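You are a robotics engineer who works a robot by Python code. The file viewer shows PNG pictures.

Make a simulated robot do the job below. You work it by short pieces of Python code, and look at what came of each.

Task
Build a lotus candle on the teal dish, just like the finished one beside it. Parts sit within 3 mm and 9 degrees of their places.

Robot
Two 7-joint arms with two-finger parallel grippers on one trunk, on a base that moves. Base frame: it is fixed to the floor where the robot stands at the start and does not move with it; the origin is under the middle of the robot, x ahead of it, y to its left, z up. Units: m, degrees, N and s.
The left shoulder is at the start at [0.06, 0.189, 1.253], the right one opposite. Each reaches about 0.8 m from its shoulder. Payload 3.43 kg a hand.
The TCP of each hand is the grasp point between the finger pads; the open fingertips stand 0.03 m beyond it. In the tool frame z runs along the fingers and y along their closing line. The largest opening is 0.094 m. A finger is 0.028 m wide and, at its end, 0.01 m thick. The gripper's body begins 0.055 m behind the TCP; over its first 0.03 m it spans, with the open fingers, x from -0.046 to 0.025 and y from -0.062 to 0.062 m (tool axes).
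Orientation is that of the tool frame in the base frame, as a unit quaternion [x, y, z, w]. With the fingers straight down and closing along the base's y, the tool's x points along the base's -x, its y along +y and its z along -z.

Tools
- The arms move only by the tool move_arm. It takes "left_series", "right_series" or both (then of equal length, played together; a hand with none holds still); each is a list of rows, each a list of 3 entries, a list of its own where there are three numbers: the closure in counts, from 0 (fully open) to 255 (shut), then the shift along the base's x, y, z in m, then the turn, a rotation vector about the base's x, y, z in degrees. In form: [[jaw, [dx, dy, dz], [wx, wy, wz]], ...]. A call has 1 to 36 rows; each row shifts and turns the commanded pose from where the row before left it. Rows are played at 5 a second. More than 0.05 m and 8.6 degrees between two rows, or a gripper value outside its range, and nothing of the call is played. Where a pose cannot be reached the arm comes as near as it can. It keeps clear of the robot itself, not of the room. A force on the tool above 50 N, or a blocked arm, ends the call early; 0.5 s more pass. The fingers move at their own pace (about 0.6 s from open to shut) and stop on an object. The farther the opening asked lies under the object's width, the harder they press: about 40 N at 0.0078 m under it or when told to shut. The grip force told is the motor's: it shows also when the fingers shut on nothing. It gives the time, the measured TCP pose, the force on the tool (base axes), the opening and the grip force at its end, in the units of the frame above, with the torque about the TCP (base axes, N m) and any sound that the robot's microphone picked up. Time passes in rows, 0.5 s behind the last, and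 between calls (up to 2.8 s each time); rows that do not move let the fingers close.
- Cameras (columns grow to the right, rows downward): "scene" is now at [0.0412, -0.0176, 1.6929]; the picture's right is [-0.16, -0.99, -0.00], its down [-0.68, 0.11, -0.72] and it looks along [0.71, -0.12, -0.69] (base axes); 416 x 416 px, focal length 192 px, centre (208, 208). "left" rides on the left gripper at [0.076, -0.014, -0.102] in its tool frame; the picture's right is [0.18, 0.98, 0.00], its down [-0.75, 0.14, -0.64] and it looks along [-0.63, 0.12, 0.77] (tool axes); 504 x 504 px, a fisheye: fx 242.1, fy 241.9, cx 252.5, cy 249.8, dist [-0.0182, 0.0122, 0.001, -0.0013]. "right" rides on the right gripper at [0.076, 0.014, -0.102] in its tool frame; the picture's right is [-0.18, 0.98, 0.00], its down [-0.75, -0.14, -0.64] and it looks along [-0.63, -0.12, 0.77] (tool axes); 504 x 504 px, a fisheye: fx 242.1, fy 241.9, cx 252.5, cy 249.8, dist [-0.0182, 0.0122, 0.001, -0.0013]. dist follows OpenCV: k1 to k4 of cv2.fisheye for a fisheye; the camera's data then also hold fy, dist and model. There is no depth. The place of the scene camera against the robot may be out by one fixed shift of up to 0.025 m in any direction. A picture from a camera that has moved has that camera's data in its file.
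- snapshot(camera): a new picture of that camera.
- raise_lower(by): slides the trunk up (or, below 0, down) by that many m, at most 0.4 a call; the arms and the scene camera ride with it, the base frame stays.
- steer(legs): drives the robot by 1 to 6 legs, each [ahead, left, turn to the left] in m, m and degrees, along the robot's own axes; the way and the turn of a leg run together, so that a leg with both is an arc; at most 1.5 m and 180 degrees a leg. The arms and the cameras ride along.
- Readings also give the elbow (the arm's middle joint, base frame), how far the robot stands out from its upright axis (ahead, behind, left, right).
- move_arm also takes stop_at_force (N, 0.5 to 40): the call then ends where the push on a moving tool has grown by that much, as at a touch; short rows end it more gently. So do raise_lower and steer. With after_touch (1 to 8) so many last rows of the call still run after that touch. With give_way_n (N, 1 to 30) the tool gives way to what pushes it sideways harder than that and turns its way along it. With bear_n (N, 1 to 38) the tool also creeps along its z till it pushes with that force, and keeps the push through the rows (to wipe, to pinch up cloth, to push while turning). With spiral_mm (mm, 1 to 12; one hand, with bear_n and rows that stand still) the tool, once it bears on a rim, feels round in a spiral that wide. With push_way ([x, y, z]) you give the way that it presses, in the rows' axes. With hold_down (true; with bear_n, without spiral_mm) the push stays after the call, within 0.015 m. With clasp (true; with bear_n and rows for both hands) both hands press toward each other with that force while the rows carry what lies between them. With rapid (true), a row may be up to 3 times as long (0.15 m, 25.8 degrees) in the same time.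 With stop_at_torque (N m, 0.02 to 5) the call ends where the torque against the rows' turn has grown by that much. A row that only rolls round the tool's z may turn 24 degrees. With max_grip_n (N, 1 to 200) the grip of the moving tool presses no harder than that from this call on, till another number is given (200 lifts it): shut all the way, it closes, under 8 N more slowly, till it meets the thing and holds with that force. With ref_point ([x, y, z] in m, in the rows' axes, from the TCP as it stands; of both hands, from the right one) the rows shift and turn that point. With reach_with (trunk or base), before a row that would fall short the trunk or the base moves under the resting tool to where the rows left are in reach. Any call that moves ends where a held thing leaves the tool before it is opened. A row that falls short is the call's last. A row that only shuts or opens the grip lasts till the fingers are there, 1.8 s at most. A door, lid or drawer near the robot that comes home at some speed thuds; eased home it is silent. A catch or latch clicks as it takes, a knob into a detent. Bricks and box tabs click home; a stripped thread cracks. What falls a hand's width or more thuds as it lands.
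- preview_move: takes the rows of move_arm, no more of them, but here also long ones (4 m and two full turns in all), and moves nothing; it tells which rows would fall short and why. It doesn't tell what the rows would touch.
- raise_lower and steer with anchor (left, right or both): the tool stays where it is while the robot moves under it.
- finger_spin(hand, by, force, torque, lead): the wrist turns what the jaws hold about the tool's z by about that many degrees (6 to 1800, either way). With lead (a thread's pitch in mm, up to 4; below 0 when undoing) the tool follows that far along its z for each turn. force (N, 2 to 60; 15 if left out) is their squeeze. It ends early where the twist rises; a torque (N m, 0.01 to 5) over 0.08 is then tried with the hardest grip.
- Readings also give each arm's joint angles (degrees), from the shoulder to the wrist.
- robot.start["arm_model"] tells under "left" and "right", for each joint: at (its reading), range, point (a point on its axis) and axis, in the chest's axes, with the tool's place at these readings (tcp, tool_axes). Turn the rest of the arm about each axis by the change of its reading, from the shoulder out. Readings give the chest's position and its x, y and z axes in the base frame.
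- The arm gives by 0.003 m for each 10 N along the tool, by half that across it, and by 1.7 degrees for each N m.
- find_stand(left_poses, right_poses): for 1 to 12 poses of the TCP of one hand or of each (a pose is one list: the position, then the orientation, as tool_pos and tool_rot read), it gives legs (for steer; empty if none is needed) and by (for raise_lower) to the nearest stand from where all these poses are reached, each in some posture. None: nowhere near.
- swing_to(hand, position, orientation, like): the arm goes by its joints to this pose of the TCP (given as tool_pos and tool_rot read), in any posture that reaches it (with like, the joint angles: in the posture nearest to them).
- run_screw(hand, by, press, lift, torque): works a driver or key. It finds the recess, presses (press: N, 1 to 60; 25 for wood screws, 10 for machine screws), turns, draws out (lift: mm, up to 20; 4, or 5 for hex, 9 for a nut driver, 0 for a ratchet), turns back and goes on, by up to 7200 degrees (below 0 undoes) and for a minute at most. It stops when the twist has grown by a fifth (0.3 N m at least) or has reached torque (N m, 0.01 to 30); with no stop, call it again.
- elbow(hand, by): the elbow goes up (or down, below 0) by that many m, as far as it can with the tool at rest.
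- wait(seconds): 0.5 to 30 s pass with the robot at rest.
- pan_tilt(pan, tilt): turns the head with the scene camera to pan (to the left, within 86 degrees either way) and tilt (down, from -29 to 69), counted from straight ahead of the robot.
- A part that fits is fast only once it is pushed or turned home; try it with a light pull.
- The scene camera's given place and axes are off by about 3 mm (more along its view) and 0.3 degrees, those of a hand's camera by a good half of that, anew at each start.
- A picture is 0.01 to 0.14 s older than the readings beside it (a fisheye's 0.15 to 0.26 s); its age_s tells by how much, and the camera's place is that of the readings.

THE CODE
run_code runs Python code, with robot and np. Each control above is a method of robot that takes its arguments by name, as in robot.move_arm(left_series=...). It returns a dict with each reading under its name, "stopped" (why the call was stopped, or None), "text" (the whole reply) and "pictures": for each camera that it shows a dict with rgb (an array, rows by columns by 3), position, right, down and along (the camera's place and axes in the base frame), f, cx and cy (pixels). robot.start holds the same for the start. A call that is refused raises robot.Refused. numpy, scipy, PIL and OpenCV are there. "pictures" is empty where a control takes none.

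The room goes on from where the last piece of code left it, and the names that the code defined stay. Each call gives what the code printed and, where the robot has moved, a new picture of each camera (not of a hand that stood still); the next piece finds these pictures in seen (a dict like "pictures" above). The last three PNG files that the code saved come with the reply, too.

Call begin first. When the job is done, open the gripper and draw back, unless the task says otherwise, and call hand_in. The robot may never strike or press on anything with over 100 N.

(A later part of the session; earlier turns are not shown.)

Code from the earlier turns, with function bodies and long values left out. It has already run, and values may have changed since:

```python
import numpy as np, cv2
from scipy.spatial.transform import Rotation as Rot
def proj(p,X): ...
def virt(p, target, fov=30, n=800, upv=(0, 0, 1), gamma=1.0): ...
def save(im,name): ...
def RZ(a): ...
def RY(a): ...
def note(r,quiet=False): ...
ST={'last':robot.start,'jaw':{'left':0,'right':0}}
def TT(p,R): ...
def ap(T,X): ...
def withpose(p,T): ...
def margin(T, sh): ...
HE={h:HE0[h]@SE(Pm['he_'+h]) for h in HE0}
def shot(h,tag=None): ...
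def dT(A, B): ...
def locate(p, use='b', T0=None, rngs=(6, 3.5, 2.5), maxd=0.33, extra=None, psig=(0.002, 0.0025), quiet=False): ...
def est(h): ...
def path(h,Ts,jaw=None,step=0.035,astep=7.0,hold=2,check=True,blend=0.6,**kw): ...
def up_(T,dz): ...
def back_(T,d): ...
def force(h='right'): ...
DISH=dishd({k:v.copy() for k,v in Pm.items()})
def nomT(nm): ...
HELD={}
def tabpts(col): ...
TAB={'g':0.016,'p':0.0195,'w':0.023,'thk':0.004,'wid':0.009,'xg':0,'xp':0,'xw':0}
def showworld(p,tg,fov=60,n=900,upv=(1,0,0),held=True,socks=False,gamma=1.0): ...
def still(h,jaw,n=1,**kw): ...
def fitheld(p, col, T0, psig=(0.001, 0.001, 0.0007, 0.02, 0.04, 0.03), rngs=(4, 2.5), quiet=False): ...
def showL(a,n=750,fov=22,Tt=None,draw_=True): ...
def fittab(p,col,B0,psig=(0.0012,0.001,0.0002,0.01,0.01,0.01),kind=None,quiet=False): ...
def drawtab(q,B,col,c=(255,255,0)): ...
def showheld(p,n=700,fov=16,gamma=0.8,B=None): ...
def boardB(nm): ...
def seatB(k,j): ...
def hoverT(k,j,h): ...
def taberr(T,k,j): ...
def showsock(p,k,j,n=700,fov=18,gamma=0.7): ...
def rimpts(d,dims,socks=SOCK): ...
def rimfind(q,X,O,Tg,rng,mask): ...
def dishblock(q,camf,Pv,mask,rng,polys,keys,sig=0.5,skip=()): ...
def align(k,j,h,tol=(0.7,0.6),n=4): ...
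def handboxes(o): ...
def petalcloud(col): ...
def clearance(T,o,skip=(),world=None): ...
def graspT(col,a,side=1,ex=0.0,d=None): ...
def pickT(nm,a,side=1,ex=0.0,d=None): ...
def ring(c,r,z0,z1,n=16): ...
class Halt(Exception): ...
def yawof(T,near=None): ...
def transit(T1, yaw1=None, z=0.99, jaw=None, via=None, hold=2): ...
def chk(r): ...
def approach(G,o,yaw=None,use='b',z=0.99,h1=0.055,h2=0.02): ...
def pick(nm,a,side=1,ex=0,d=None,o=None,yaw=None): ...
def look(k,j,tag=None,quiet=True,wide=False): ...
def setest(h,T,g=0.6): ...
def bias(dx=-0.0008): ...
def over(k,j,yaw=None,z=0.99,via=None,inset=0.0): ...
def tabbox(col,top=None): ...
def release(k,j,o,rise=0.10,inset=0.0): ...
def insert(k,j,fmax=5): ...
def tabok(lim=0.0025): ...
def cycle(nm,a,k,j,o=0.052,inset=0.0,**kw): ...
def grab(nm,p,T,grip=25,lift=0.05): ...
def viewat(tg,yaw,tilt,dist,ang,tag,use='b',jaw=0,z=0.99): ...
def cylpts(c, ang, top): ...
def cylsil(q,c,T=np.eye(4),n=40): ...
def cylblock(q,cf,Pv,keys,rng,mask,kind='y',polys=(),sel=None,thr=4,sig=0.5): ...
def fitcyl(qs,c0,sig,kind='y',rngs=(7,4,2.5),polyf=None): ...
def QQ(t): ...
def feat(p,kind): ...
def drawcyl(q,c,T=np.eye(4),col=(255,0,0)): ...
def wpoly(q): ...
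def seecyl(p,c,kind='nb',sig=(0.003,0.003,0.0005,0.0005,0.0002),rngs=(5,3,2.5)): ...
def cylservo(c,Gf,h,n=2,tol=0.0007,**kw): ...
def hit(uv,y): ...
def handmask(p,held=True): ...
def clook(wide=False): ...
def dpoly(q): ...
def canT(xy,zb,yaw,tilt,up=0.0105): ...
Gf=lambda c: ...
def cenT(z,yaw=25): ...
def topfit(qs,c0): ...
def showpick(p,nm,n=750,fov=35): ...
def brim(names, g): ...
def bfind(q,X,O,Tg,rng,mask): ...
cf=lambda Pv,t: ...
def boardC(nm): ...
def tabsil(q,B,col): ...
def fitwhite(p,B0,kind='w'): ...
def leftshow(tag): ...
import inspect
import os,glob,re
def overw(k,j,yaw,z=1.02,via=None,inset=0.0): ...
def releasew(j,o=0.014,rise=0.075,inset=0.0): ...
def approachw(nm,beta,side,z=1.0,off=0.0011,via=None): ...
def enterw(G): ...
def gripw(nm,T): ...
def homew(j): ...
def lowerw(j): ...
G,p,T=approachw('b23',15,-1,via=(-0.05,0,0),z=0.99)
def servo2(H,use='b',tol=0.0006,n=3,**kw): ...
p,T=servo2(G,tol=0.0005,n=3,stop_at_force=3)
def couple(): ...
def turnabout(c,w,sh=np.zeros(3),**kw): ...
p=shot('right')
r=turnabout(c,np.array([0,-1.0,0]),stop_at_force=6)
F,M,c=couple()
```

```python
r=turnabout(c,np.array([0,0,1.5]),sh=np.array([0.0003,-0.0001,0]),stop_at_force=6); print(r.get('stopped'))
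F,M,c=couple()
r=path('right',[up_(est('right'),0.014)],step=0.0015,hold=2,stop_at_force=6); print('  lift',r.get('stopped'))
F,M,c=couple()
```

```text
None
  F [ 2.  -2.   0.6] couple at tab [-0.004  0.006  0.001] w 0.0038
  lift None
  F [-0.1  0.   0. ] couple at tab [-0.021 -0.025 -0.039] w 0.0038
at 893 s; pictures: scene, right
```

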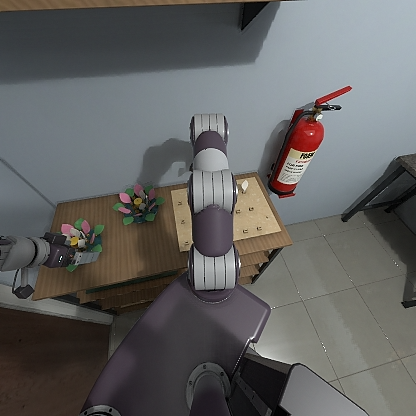

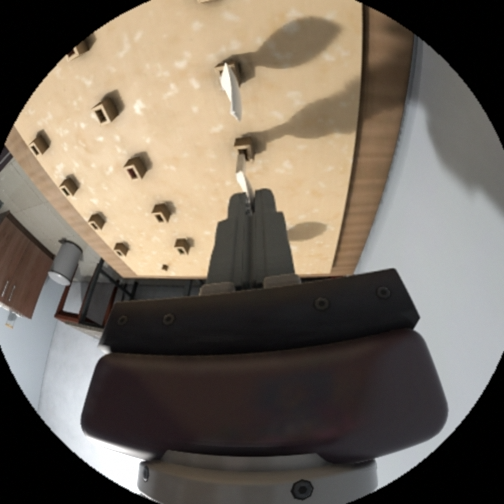

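```python
chk(path('right',[up_(est('right'),0.045)],step=0.01,hold=4,stop_at_force=7))
p=shot('right','b23_held'); setest('right',locate(p,'b')); B1=fitwhite(p,HELD['B0']); HELD['B']=B1
save(showheld(p,fov=12),'a.png')
U=est('right'); U[:3,3]=[0.62,-0.16,1.02]; U[:3,:3]=RZ(40)@U[:3,:3]
r=transit(U,-48,z=1.0,hold=4,via=(-0.03,0,0))
p=shot('right','b23_held2'); B2=fitwhite(p,HELD['B0']); save(showheld(p,fov=12,B=B2),'b.png')
for h in (0.085,0.04,0.02,0.0,-0.0143): print(h,clearance(hoverT(0,1,h),0.004), clearance(hoverT(0,1,h),0.014),margin(hoverT(0,1,h),np.array([0.255,-0.258])))
```

```text
locate right n=104 med=0.24  vs reading [2.3 1.3 1. ] [-0.07 -0.01  0.05] sd [0.28 0.22 0.42]
  tab n=13 med=0.32 [ 0.54 -1.16  0.03] [ 0.  0. -0.] bias px [0.01] sd [0.34 0.57 0.2 ]
  tab n=9 med=0.23 [ 0.75 -1.13  0.03] [ 0. -0. -0.] bias px [-0.26] sd [0.34 0.52 0.2 ]
0.085 gap 85.0 (d12/f) wall 85.2 floor 149.2 gap 83.2 (d12/f) wall 85.2 floor 148.5 (np.float64(0.04006673951338913), np.float64(1.341049079404304))
0.04 gap 49.1 (d12/f) wall 85.2 floor 104.2 gap 46.4 (d12/f) wall 85.2 floor 103.5 (np.float64(0.04006673951338913), np.float64(1.296049079404304))
0.02 gap 36.0 (d12/f) wall 85.2 floor 84.2 gap 32.6 (d12/f) wall 85.2 floor 83.5 (np.float64(0.04006673951338913), np.float64(1.276049079404304))
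0.0 gap 19.0 (cup/f) wall 85.2 floor 64.2 gap 16.9 (cup/f) wall 85.2 floor 63.5 (np.float64(0.04006673951338913), np.float64(1.256049079404304))
-0.0143 gap 10.7 (cup/f) wall 85.2 floor 49.9 gap 6.6 (cup/f) wall 85.2 floor 49.2 (np.float64(0.04006673951338913), np.float64(1.241749079404304))
at 899 s; pictures: scene, right, a.png, b.png
```

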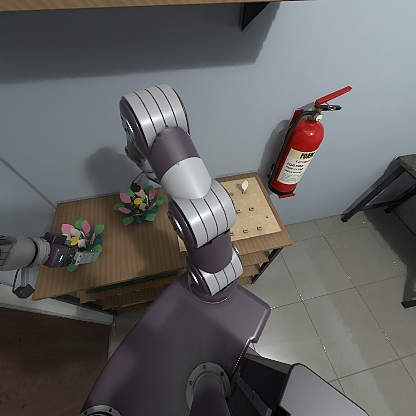

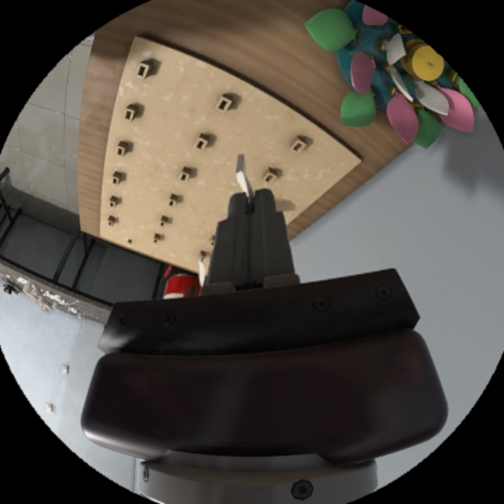

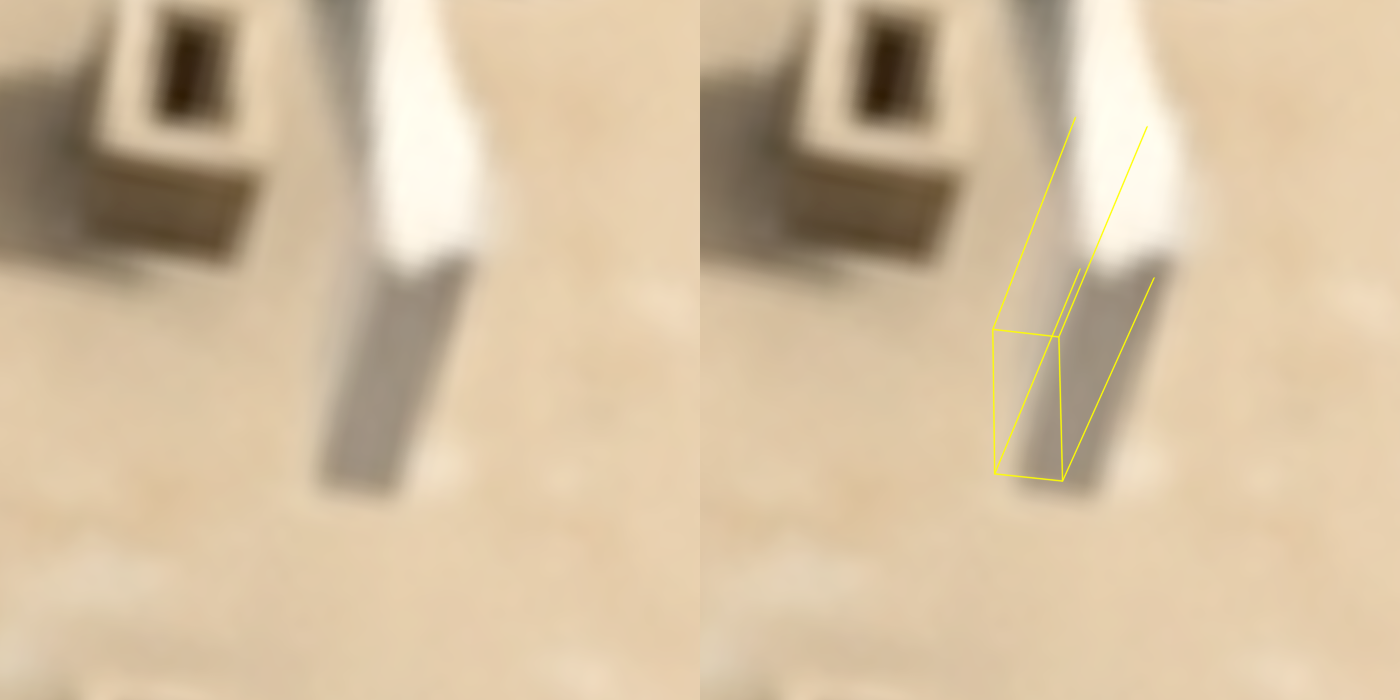

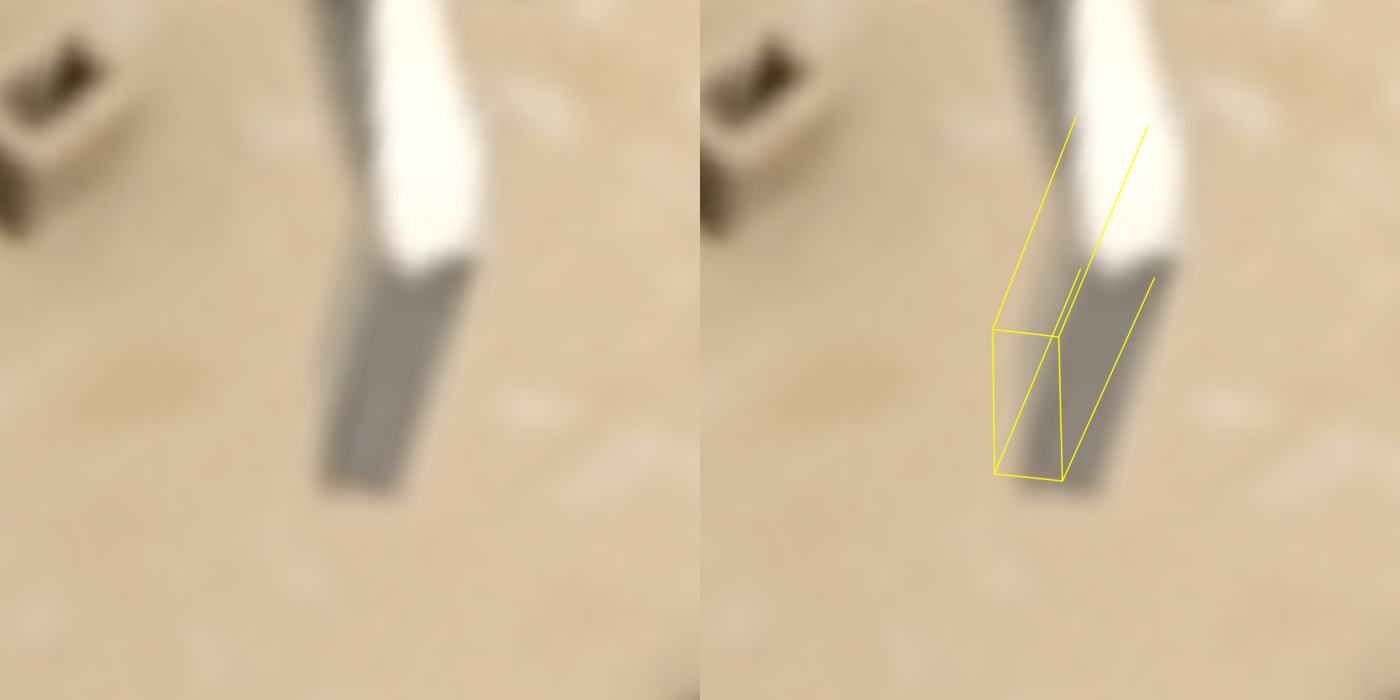

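```python
from scipy.optimize import least_squares
def manualtab(p,Bv,bot,top,fov=12,n=700,pitch0=3.0,spitch=1.2):
    q=virt(withpose(p,HE['right']),ap(Bv,[[0,0,0.008]])[0],fov=fov,n=n,upv=(-1,0,0),gamma=0.8)
    B0=HELD['B0']; cam=withpose(p,HE['right'])['position']; s=np.sign(ap(np.linalg.inv(B0),[cam])[0][1])
    Bf=lambda v:B0@TT([v[0]/1e3,v[1]/1e3,0],RY(v[2]))
    dirn=np.array(top,float)-bot; a0=np.degrees(np.arctan2(dirn[0],-dirn[1]))
    def res(v):
        U=proj(q,ap(Bf(v),[[0,s*TABW/2,0],[0,s*TABW/2,0.016]])); d=U[1]-U[0]
        return np.r_[(U[0]-bot)/3,(np.degrees(np.arctan2(d[0],-d[1]))-a0)/2.0,(v[2]-pitch0)/spitch,v[1]/1.0]
    o=least_squares(res,np.zeros(3)); print(o.x.round(2),o.fun.round(2)); return Bf(o.x)
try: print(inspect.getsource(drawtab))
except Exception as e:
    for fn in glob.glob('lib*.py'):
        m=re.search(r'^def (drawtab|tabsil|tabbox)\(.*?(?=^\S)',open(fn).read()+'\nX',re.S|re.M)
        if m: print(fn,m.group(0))
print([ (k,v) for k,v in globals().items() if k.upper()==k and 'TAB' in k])
```

```text
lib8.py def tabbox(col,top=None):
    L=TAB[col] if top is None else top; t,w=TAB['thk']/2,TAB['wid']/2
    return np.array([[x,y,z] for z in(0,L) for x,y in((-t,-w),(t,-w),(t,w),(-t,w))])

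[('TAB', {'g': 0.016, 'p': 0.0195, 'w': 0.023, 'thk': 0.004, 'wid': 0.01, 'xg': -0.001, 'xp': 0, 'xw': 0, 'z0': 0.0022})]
at 899 s; pictures: none, as the robot has not moved
```

```python
TABW=TAB['wid']
HELD['B']=manualtab(p,B2,(360,496),(426,260),pitch0=2.5)
save(showheld(p,fov=12),'b.png')
print(clearance(hoverT(0,1,-0.0143),0.004),clearance(hoverT(0,1,-0.0143),0.014))
p,T,e=overw(0,1,0)
save(showsock(p,0,1,fov=35),'a.png'); save(showheld(p,fov=12),'c.png')
```

```text
[-1.66 -1.4   3.63] [-0.06  0.27  0.88  0.94 -1.4 ]
gap 9.2 (cup/f) wall 85.6 floor 51.5 gap 5.1 (cup/f) wall 85.6 floor 51.2
  joints [5.4, 41.9, 15.1, 69.7, -17.2, 44.8, 49.5]
  locate right n=475 med=0.20  vs reading [1.5 1.  0.7] [-0.1  -0.11 -0.13] sd [0.28 0.29 0.27]
  tab at [ 2.76 -0.11 86.33] [-0.2  0.2 -0.4] F [ 0.2  0.  -0.5]
  tab at [-0.16 -0.51 67.93] [-0.1 -0.2  0.1] F [-0.1  0.4 -0.3]
at 903 s; pictures: scene, right, b.png, a.png, c.png
```

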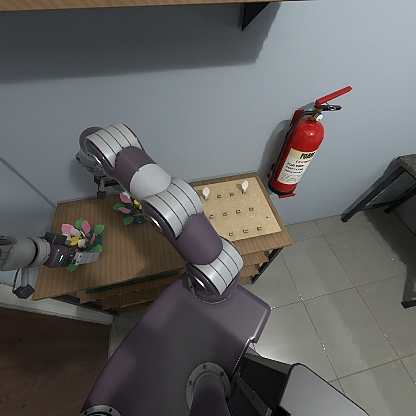

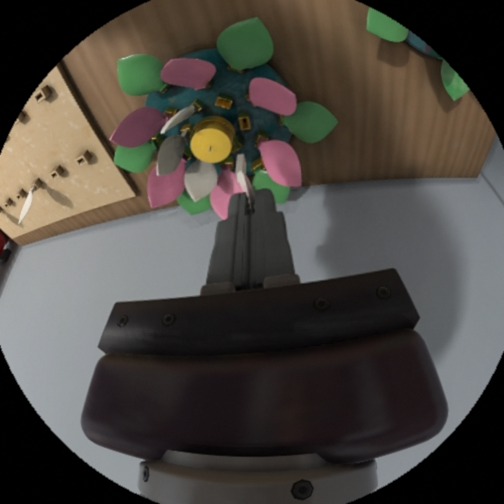

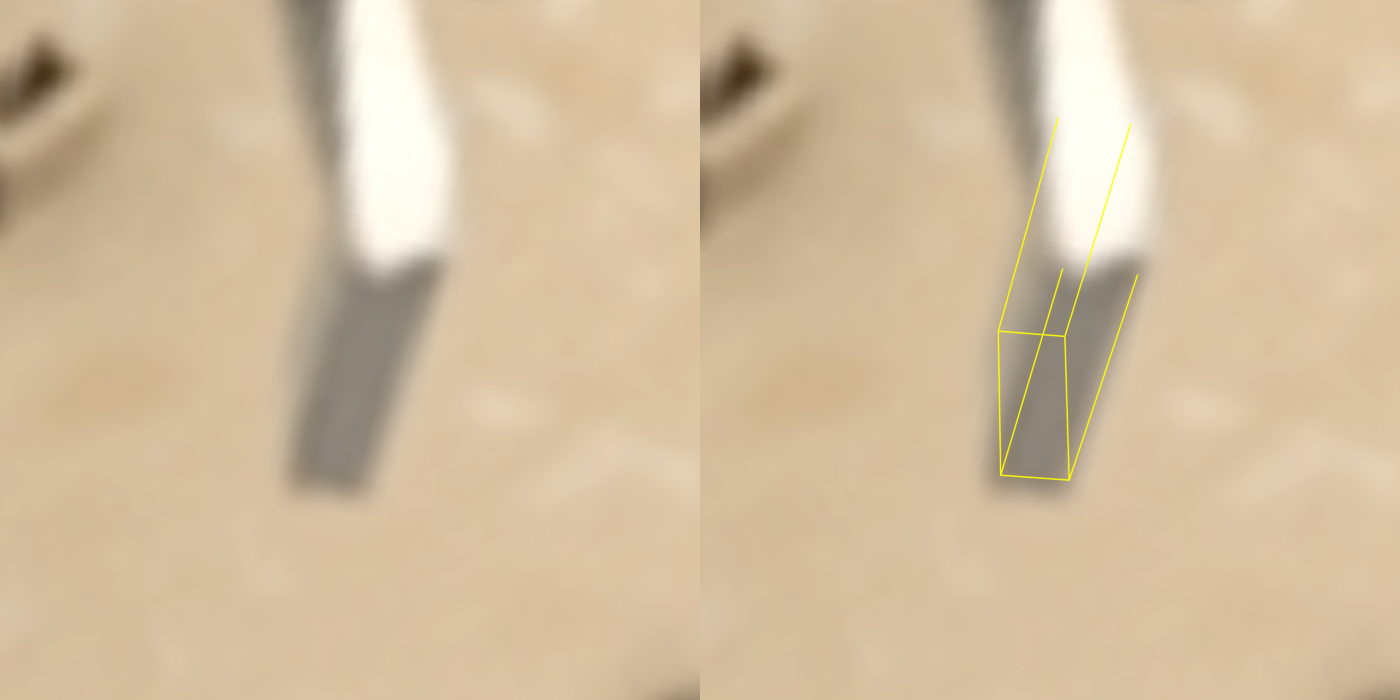

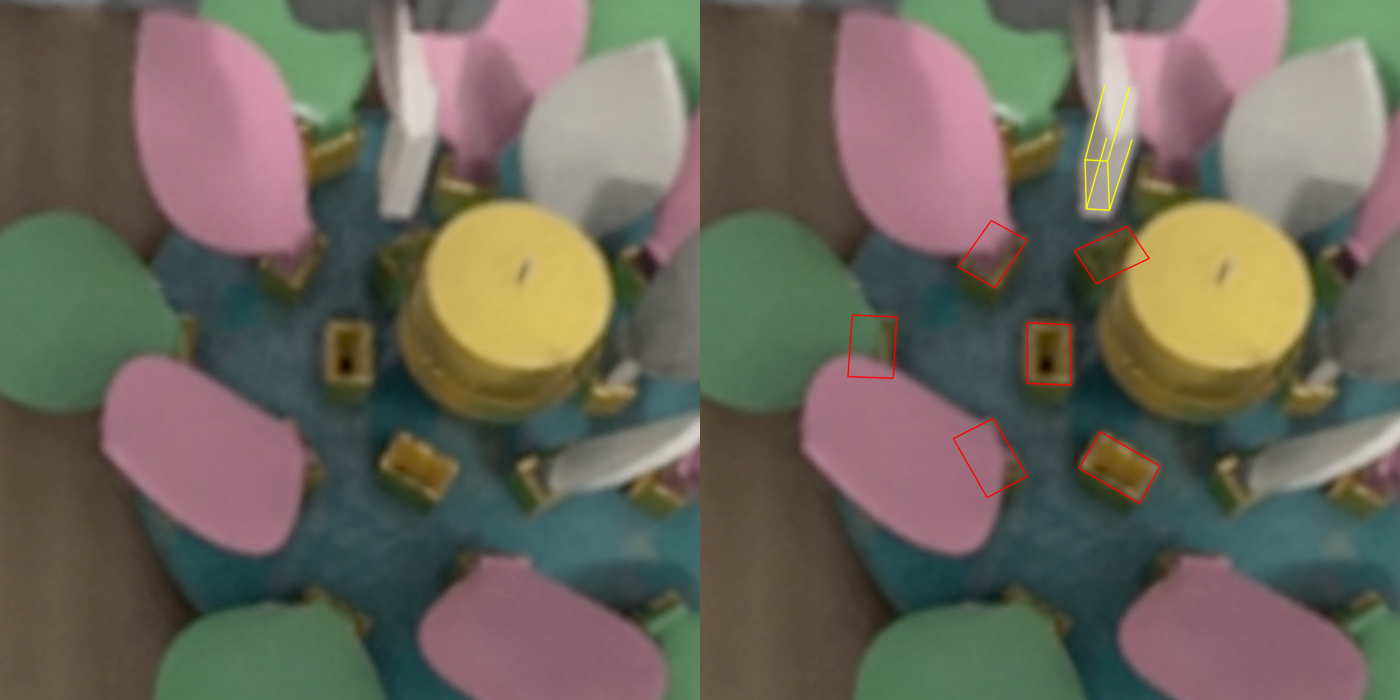

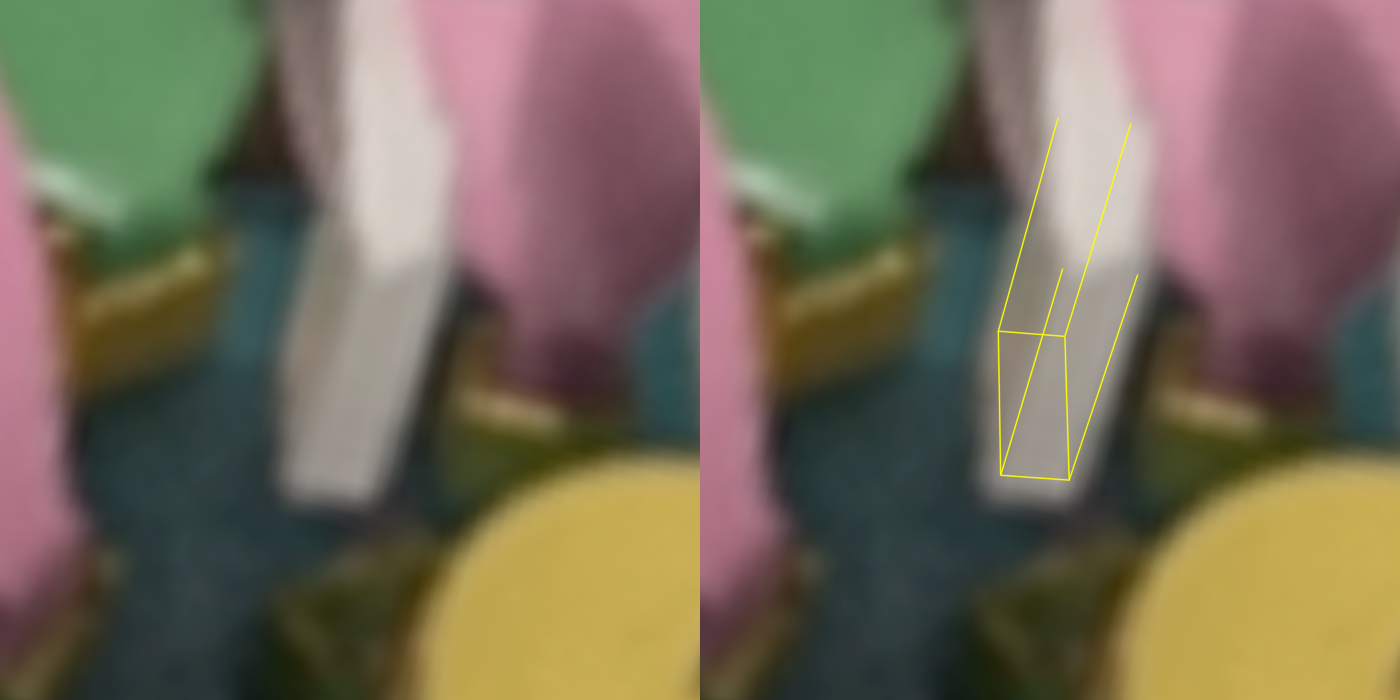

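```python
def manualtab(p,Bv,bot,top,fov=12,n=700,pitch0=3.0,spitch=1.2,dz=0.0,sy=3.0):
    q=virt(withpose(p,HE['right']),ap(Bv,[[0,0,0.008]])[0],fov=fov,n=n,upv=(-1,0,0),gamma=0.8)
    B0=HELD['B0']; cam=withpose(p,HE['right'])['position']; s=np.sign(ap(np.linalg.inv(B0),[cam])[0][1])
    Bf=lambda v:B0@TT([v[0]/1e3,v[1]/1e3,dz/1e3],RY(v[2]))
    dirn=np.array(top,float)-bot; a0=np.degrees(np.arctan2(dirn[0],-dirn[1]))
    def res(v):
        U=proj(q,ap(Bf(v),[[0,s*TABW/2,0],[0,s*TABW/2,0.016]])); d=U[1]-U[0]
        return np.r_[(U[0]-bot)/3,(np.degrees(np.arctan2(d[0],-d[1]))-a0)/2.0,(v[2]-pitch0)/spitch,v[1]/sy]
    o=least_squares(res,np.zeros(3)); print(o.x.round(2),o.fun.round(2)); return Bf(o.x)
pm,Bv=p,HELD['B'].copy()
for dz in (0,-4): manualtab(pm,Bv,(329,496),(398,270),pitch0=2.5,dz=dz)
HELD['B']=manualtab(pm,Bv,(329,496),(398,270),pitch0=2.5,dz=-2)
p,T,e=lowerw(1)
save(showsock(p,0,1,fov=16),'a.png')
```

```text
[-1.7  -1.45  3.28] [-0.03  0.03  0.61  0.65 -0.48]
[-2.67 -3.94  3.28] [-0.03  0.08  0.61  0.65 -1.31]
[-2.18 -2.7   3.28] [-0.03  0.05  0.61  0.65 -0.9 ]
  tab at [-0.57 -1.94 34.63] [0.1 0.  0.1] F [-0.   0.  -0.2]
  tab at [-0.66  1.33 12.23] [0.2 0.1 0.2] F [ 0.1  0.  -0.1]
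  tab at [-0.1  -0.85  4.1 ] [0.2 0.1 0.2] F [ 0.2  0.6 -0.1]
at 909 s; pictures: scene, right, a.png
```

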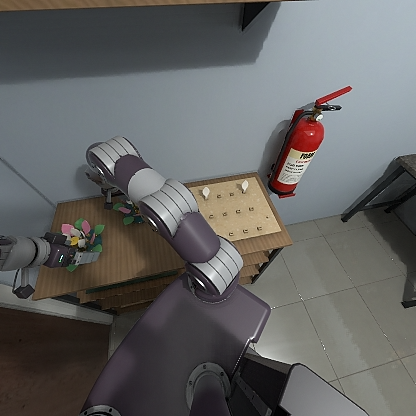

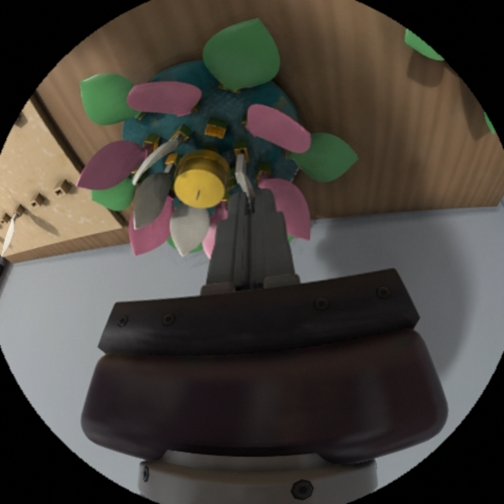

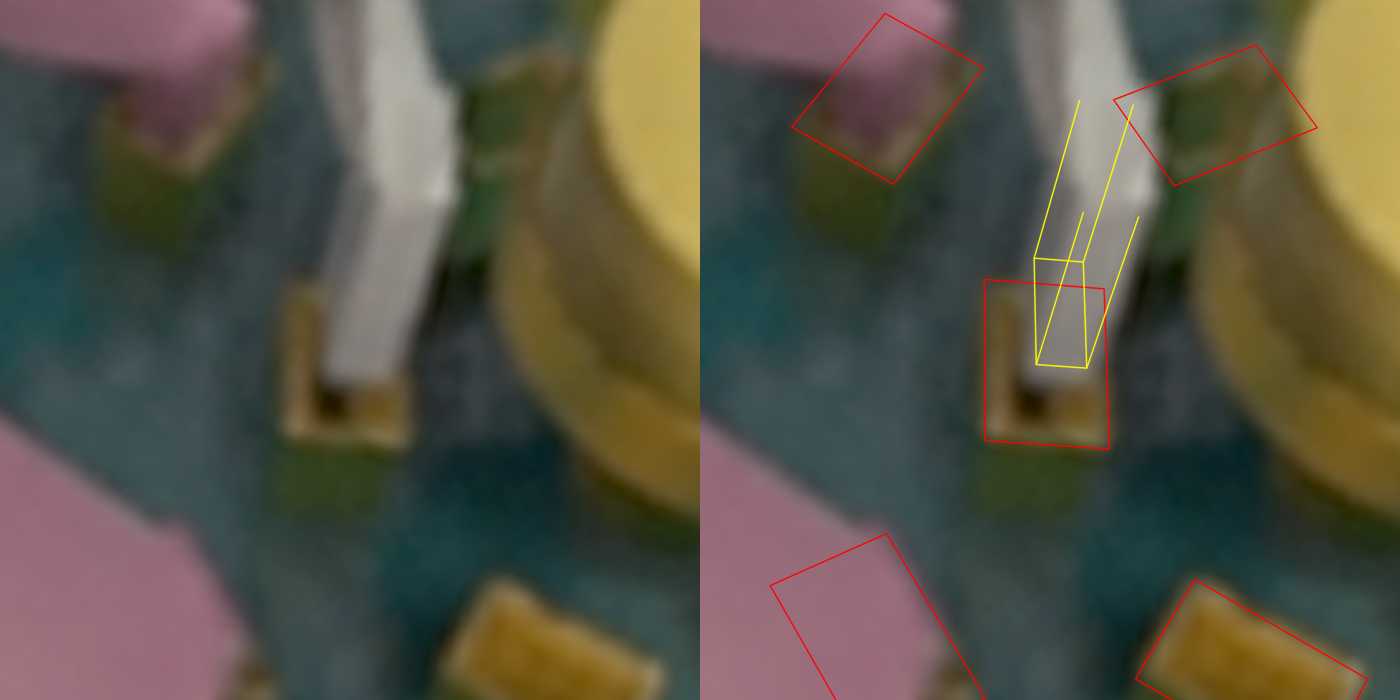

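```python
def manualtab(p,Bv,bot,top,fov=12,n=700,pitch0=3.0,spitch=1.2,dz=0.0,sy=3.0):
    q=virt(withpose(p,HE['right']),ap(Bv,[[0,0,0.008]])[0],fov=fov,n=n,upv=(-1,0,0),gamma=0.8)
    B0=HELD['B0']; cam=withpose(p,HE['right'])['position']; s=np.sign(ap(np.linalg.inv(B0),[cam])[0][1])
    Bf=lambda v:B0@TT([v[0]/1e3,v[1]/1e3,dz/1e3],RY(v[2]))
    dirn=np.array(top,float)-bot; a0=np.degrees(np.arctan2(dirn[0],-dirn[1]))
    def res(v):
        U=proj(q,ap(Bf(v),[[0,s*TABW/2,TAB['z0']],[0,s*TABW/2,0.02]])); d=U[1]-U[0]
        return np.r_[(U[0]-bot)/3,(np.degrees(np.arctan2(d[0],-d[1]))-a0)/2.0,(v[2]-pitch0)/spitch,v[1]/sy]
    o=least_squares(res,np.zeros(3)); print(o.x.round(2),o.fun.round(2)); return Bf(o.x)
HELD['B']=manualtab(pm,Bv,(329,496),(398,270),pitch0=2.5,dz=0)
save(showheld(pm,fov=12),'b.png')
print(taberr(est('right'),0,1))
chk(path('right',[hoverT(0,1,0.003)],step=0.003,hold=3,stop_at_force=3)); p,T,e=look(0,1)
save(showsock(p,0,1,fov=16),'a.png')
```

```text
[-1.29 -0.09  3.28] [-0.02 -0.01  0.61  0.65 -0.03]
(array([0.6 , 2.12, 6.11]), array([0.2, 0. , 0.2]))
  tab at [ 0.75 -0.78  1.31] [-0.2  0.2 -0.3] F [ 0.1 -0.   0. ]
at 910 s; pictures: scene, right, b.png, a.png
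```

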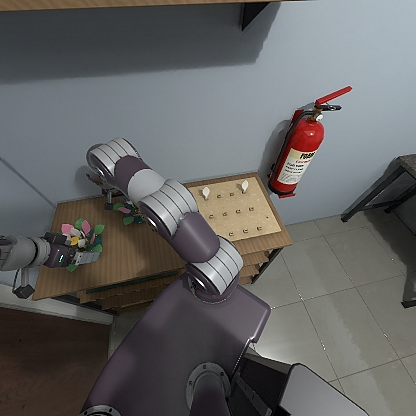

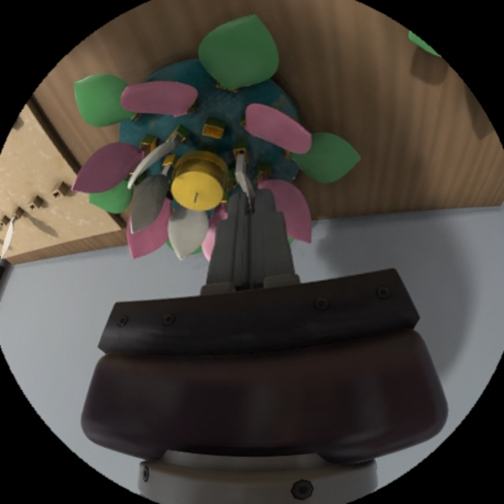

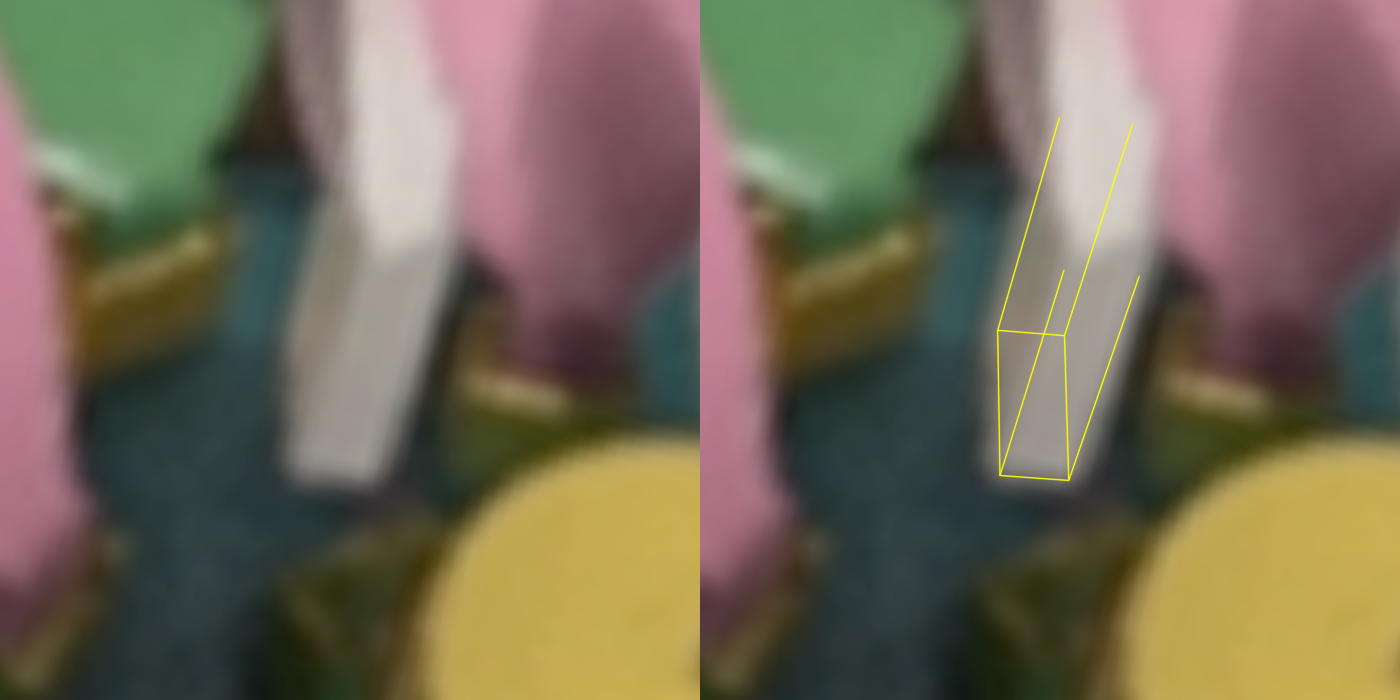

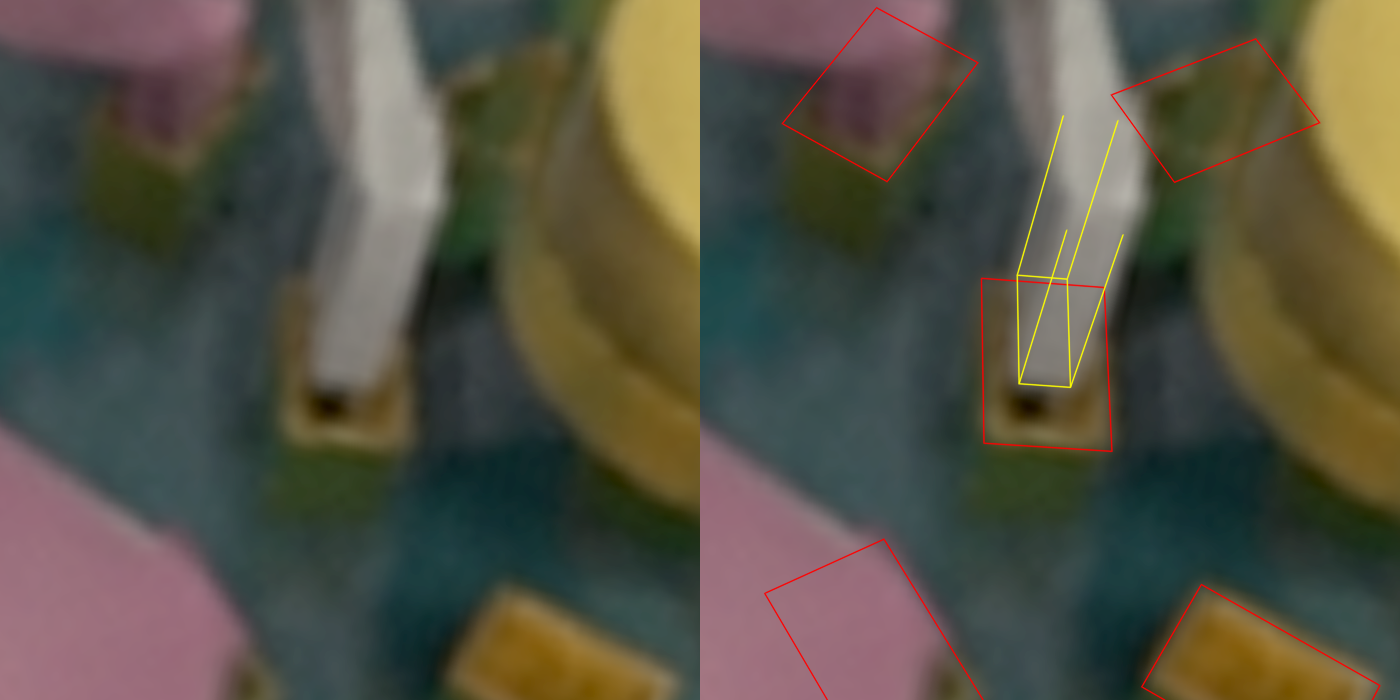

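```python
p,T,e=insert(0,1)
if force()[2]<4.5: p,T,e=homew(1)
save(showsock(p,0,1,fov=24),'a.png')
print(clearance(est('right'),0.004),clearance(est('right'),0.013))
```

```text
tab at [-0.7  -0.38  2.04] [0.1 0.1 0. ] F [ 0.2  0.1 -0.2]
  tab at [-0.25  0.38 -8.47] [ 0.1 -0.   0. ] F [0.4 1.  0.7]
STOPPED: stopped in row 15 (right hand): the force on the tool changed by as much as was asked; the commanded pose now lies on the row's line, as far along as the tool got
  tab at [  0.17   0.07 -13.96] [0.2 0.2 0. ] F [ 0.6 -1.1  0.7]
fitheld: nothing
  tab at [  0.03  -0.01 -14.  ] [0.  0.1 0. ] F [-0.1 -0.1  2.4]
  went 0.08 None [-0.05, 0.0, 0.01]
gap 9.3 (cup/f) wall 84.7 floor 51.4 gap 5.5 (cup/f) wall 84.7 floor 51.1
at 921 s; pictures: scene, right, a.png
```

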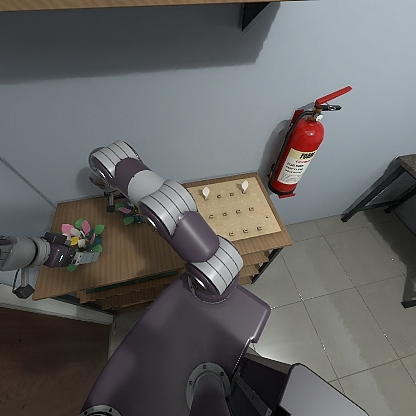

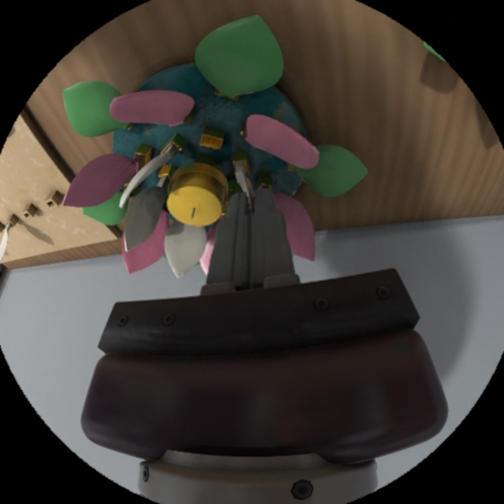

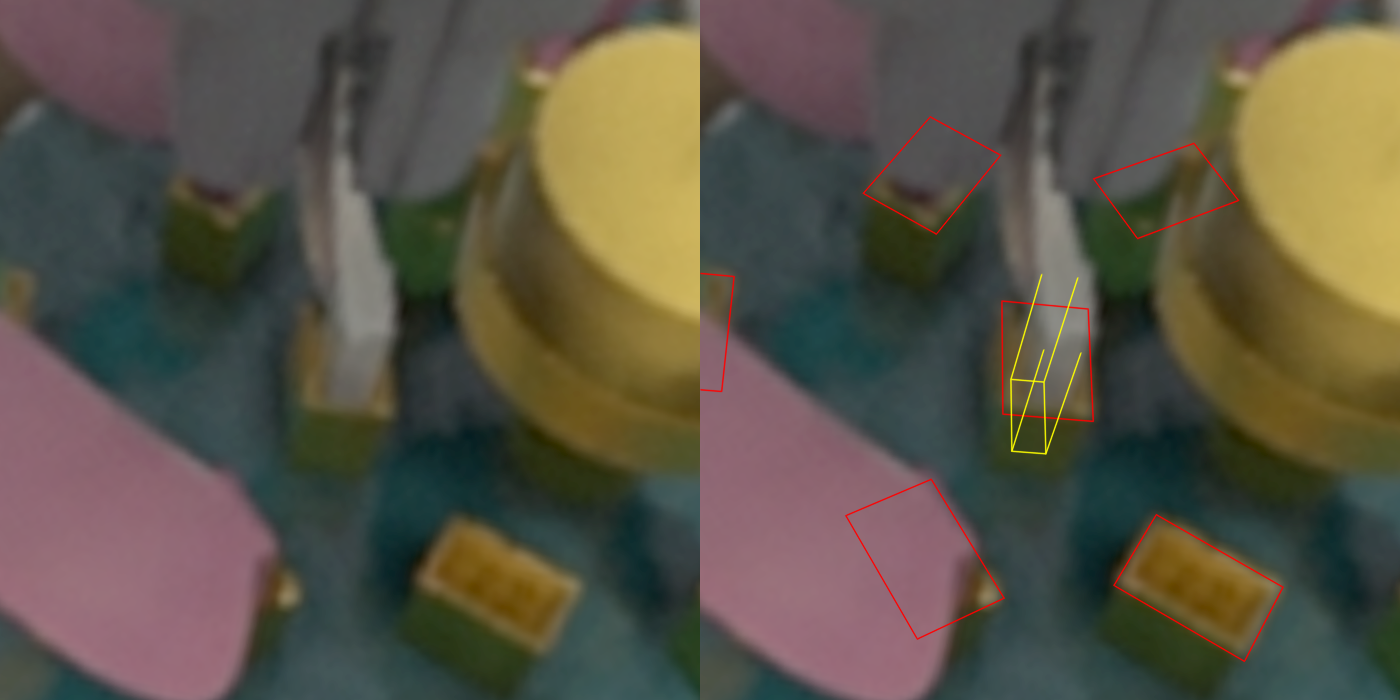

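```python
p,q=releasew(1,o=0.013)
save(showworld(q,np.r_[DISH['c'],0.86],fov=60),'a.png')
def planw(nm,j,beta,side,sh,pitch=2.5):
    G=pickT(nm,beta,side,0,0.012); G[:3,3]+=0.0011*boardB(nm)[:3,0]
    B=np.linalg.inv(G)@boardC(nm)@TT([-0.001,0,0],RY(pitch))
    out=[]
    for h in (0.085,0.02,0.0,-0.0143):
        H=up_(seatB(0,j),DISH['dims'][2]+h)@np.linalg.inv(B); out.append((h,clearance(H,0.004),clearance(H,0.013),np.round(margin(H,sh),3)))
    print(nm,j,beta,side,'pick',np.round(margin(G,sh),3),np.round(margin(back_(G,0.06),sh),3),clearance(G,0.018,skip=(nm,)))
    for o in out: print('   ',*o)
sh=np.array([0.255,-0.258])
planw('b25',2,20,-1,sh); planw('b25',2,25,-1,sh); planw('b25',2,0,1,sh); planw('b22',2,20,-1,sh); planw('b22',0,10,-1,sh); planw('b22',0,10,-1,np.array([0.255,-0.03]));
```

```text
open 0.0126 [0.1 0.2 0.3]
  locate right n=485 med=0.22  vs reading [1.4 1.  0.7] [-0.13 -0.01 -0.14] sd [0.22 0.22 0.25]
b25 2 20 -1 pick [0.012 1.259] [0.01  1.319] gap 78.3 (b22/C) wall 44.4 floor 45.0
    0.085 gap 73.5 (d03/f) wall 109.2 floor 149.0 gap 73.5 (d03/f) wall 109.2 floor 148.6 [0.158 1.277]
    0.02 gap 23.5 (d01/f) wall 109.2 floor 84.0 gap 22.7 (d01/f) wall 109.2 floor 83.6 [0.158 1.212]
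    0.0 gap 13.6 (d01/f) wall 109.2 floor 64.0 gap 13.6 (d01/f) wall 109.2 floor 63.6 [0.158 1.192]
    -0.0143 gap 8.8 (cup/f) wall 109.2 floor 49.7 gap 4.7 (cup/f) wall 109.2 floor 49.3 [0.158 1.177]
b25 2 25 -1 pick [0.016 1.256] [0.015 1.313] gap 66.3 (b22/C) wall 45.3 floor 44.2
    0.085 gap 73.4 (d03/f) wall 112.5 floor 148.3 gap 73.4 (d03/f) wall 112.5 floor 147.9 [0.179 1.251]
    0.02 gap 24.1 (d01/f) wall 112.5 floor 83.3 gap 23.3 (d01/f) wall 112.5 floor 82.9 [0.179 1.186]
    0.0 gap 13.8 (d01/f) wall 112.5 floor 63.3 gap 13.8 (d01/f) wall 112.5 floor 62.9 [0.179 1.166]
    -0.0143 gap 8.6 (cup/f) wall 112.5 floor 49.0 gap 4.4 (cup/f) wall 112.5 floor 48.6 [0.179 1.152]
b25 2 0 1 pick [-0.039  1.29 ] [-0.046  1.35 ] gap 152.7 (b22/b) wall 43.4 floor 49.0
    0.085 gap 75.7 (d03/f) wall 73.6 floor 153.0 gap 75.7 (d03/f) wall 73.6 floor 152.7 [0.05  1.365]
    0.02 gap 23.1 (d03/f) wall 73.6 floor 88.0 gap 22.7 (d03/f) wall 73.6 floor 87.7 [0.05 1.3 ]
    0.0 gap 14.6 (d03/f) wall 73.6 floor 68.0 gap 14.6 (d03/f) wall 73.6 floor 67.7 [0.05 1.28]
    -0.0143 gap 9.5 (cup/f) wall 73.6 floor 53.7 gap 5.7 (cup/f) wall 73.6 floor 53.4 [0.05  1.266]
b22 2 20 -1 pick [0.026 1.287] [0.015 1.346] gap 114.0 (d15/C) wall 45.9 floor 45.4
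    0.085 gap 73.9 (d03/f) wall 109.3 floor 149.4 gap 73.9 (d03/f) wall 109.3 floor 149.1 [0.158 1.277]
    0.02 gap 23.8 (d01/f) wall 109.3 floor 84.4 gap 23.0 (d01/f) wall 109.3 floor 84.1 [0.158 1.212]
    0.0 gap 13.8 (d01/f) wall 109.3 floor 64.4 gap 13.8 (d01/f) wall 109.3 floor 64.1 [0.158 1.192]
    -0.0143 gap 9.0 (cup/f) wall 109.3 floor 50.1 gap 5.0 (cup/f) wall 109.3 floor 49.8 [0.158 1.178]
b22 0 10 -1 pick [0.03  1.291] [0.023 1.349] gap 137.2 (d15/C) wall 44.9 floor 47.2
    0.085 gap 74.7 (d01/f) wall 19.5 floor 151.2 gap 74.7 (d01/f) wall 19.5 floor 150.9 [-0.06   1.388]
    0.02 gap 23.2 (d05/f) wall 19.5 floor 86.2 gap 22.5 (d05/f) wall 19.5 floor 85.9 [-0.06   1.323]
    0.0 gap 14.0 (d05/f) wall 19.5 floor 66.2 gap 14.0 (d05/f) wall 19.5 floor 65.9 [-0.06   1.303]
    -0.0143 gap 9.6 (cup/f) wall 19.5 floor 51.9 gap 5.6 (cup/f) wall 19.5 floor 51.6 [-0.06   1.288]
b22 0 10 -1 pick [-0.014  1.274] [-0.015  1.332] gap 137.2 (d15/C) wall 44.9 floor 47.2
    0.085 gap 74.7 (d01/f) wall 19.5 floor 151.2 gap 74.7 (d01/f) wall 19.5 floor 150.9 [0.042 1.374]
    0.02 gap 23.2 (d05/f) wall 19.5 floor 86.2 gap 22.5 (d05/f) wall 19.5 floor 85.9 [0.042 1.309]
    0.0 gap 14.0 (d05/f) wall 19.5 floor 66.2 gap 14.0 (d05/f) wall 19.5 floor 65.9 [0.042 1.289]
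    -0.0143 gap 9.6 (cup/f) wall 19.5 floor 51.9 gap 5.6 (cup/f) wall 19.5 floor 51.6 [0.042 1.274]
at 925 s; pictures: scene, right, a.png
```

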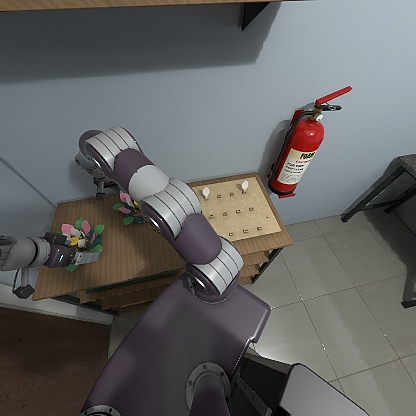

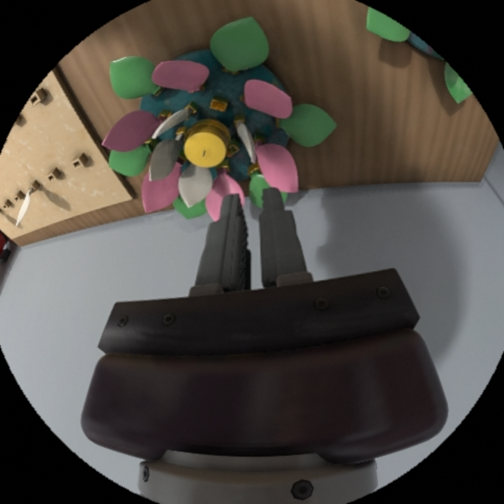

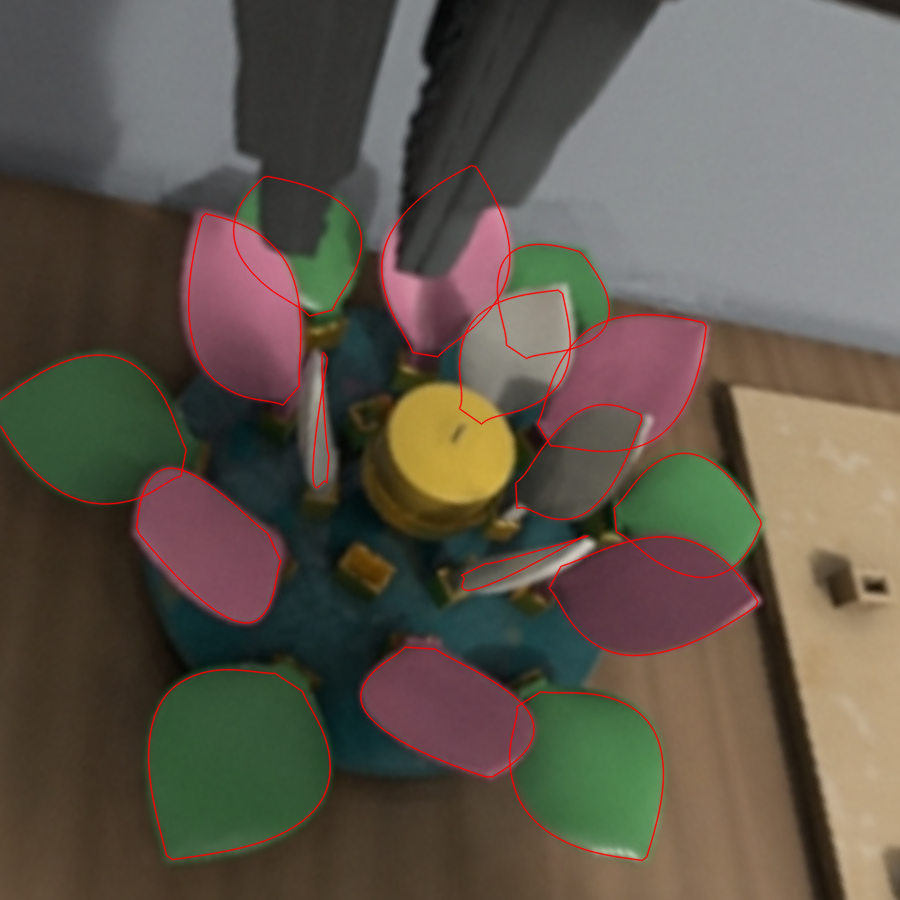

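```python
G,p,T=approachw('b25',22,-1,via=(-0.05,0,0),z=0.985)
save(showpick(p,'b25'),'a.png'); print(T[:3,3]-p['T0'][:3,3])
```

```text
G [ 0.7189 -0.5099  0.8928] gap 73.4 (b22/C) wall 44.8 floor 44.7 gap 103.6 (b22/C) wall 38.6 floor 95.3
  joints [62.1, 53.2, 12.7, 64.7, -30.0, 52.3, 88.0]
  locate right n=110 med=0.20  vs reading [ 2.2  0.7 -0.4] [0.09 0.1  0.01] sd [0.26 0.2  0.43]
  err [ -5.4  -3.4 -13.7] [ 0.15 -0.39 -0.01] F [ 0.  -0.  -0.3]
  err [ 1.  -0.7 -1.2] [-0.23  0.26 -0.03] F [ 0.2  0.4 -0.2]
[ 0.0022  0.0008 -0.0008]
at 931 s; pictures: scene, right, a.png
```

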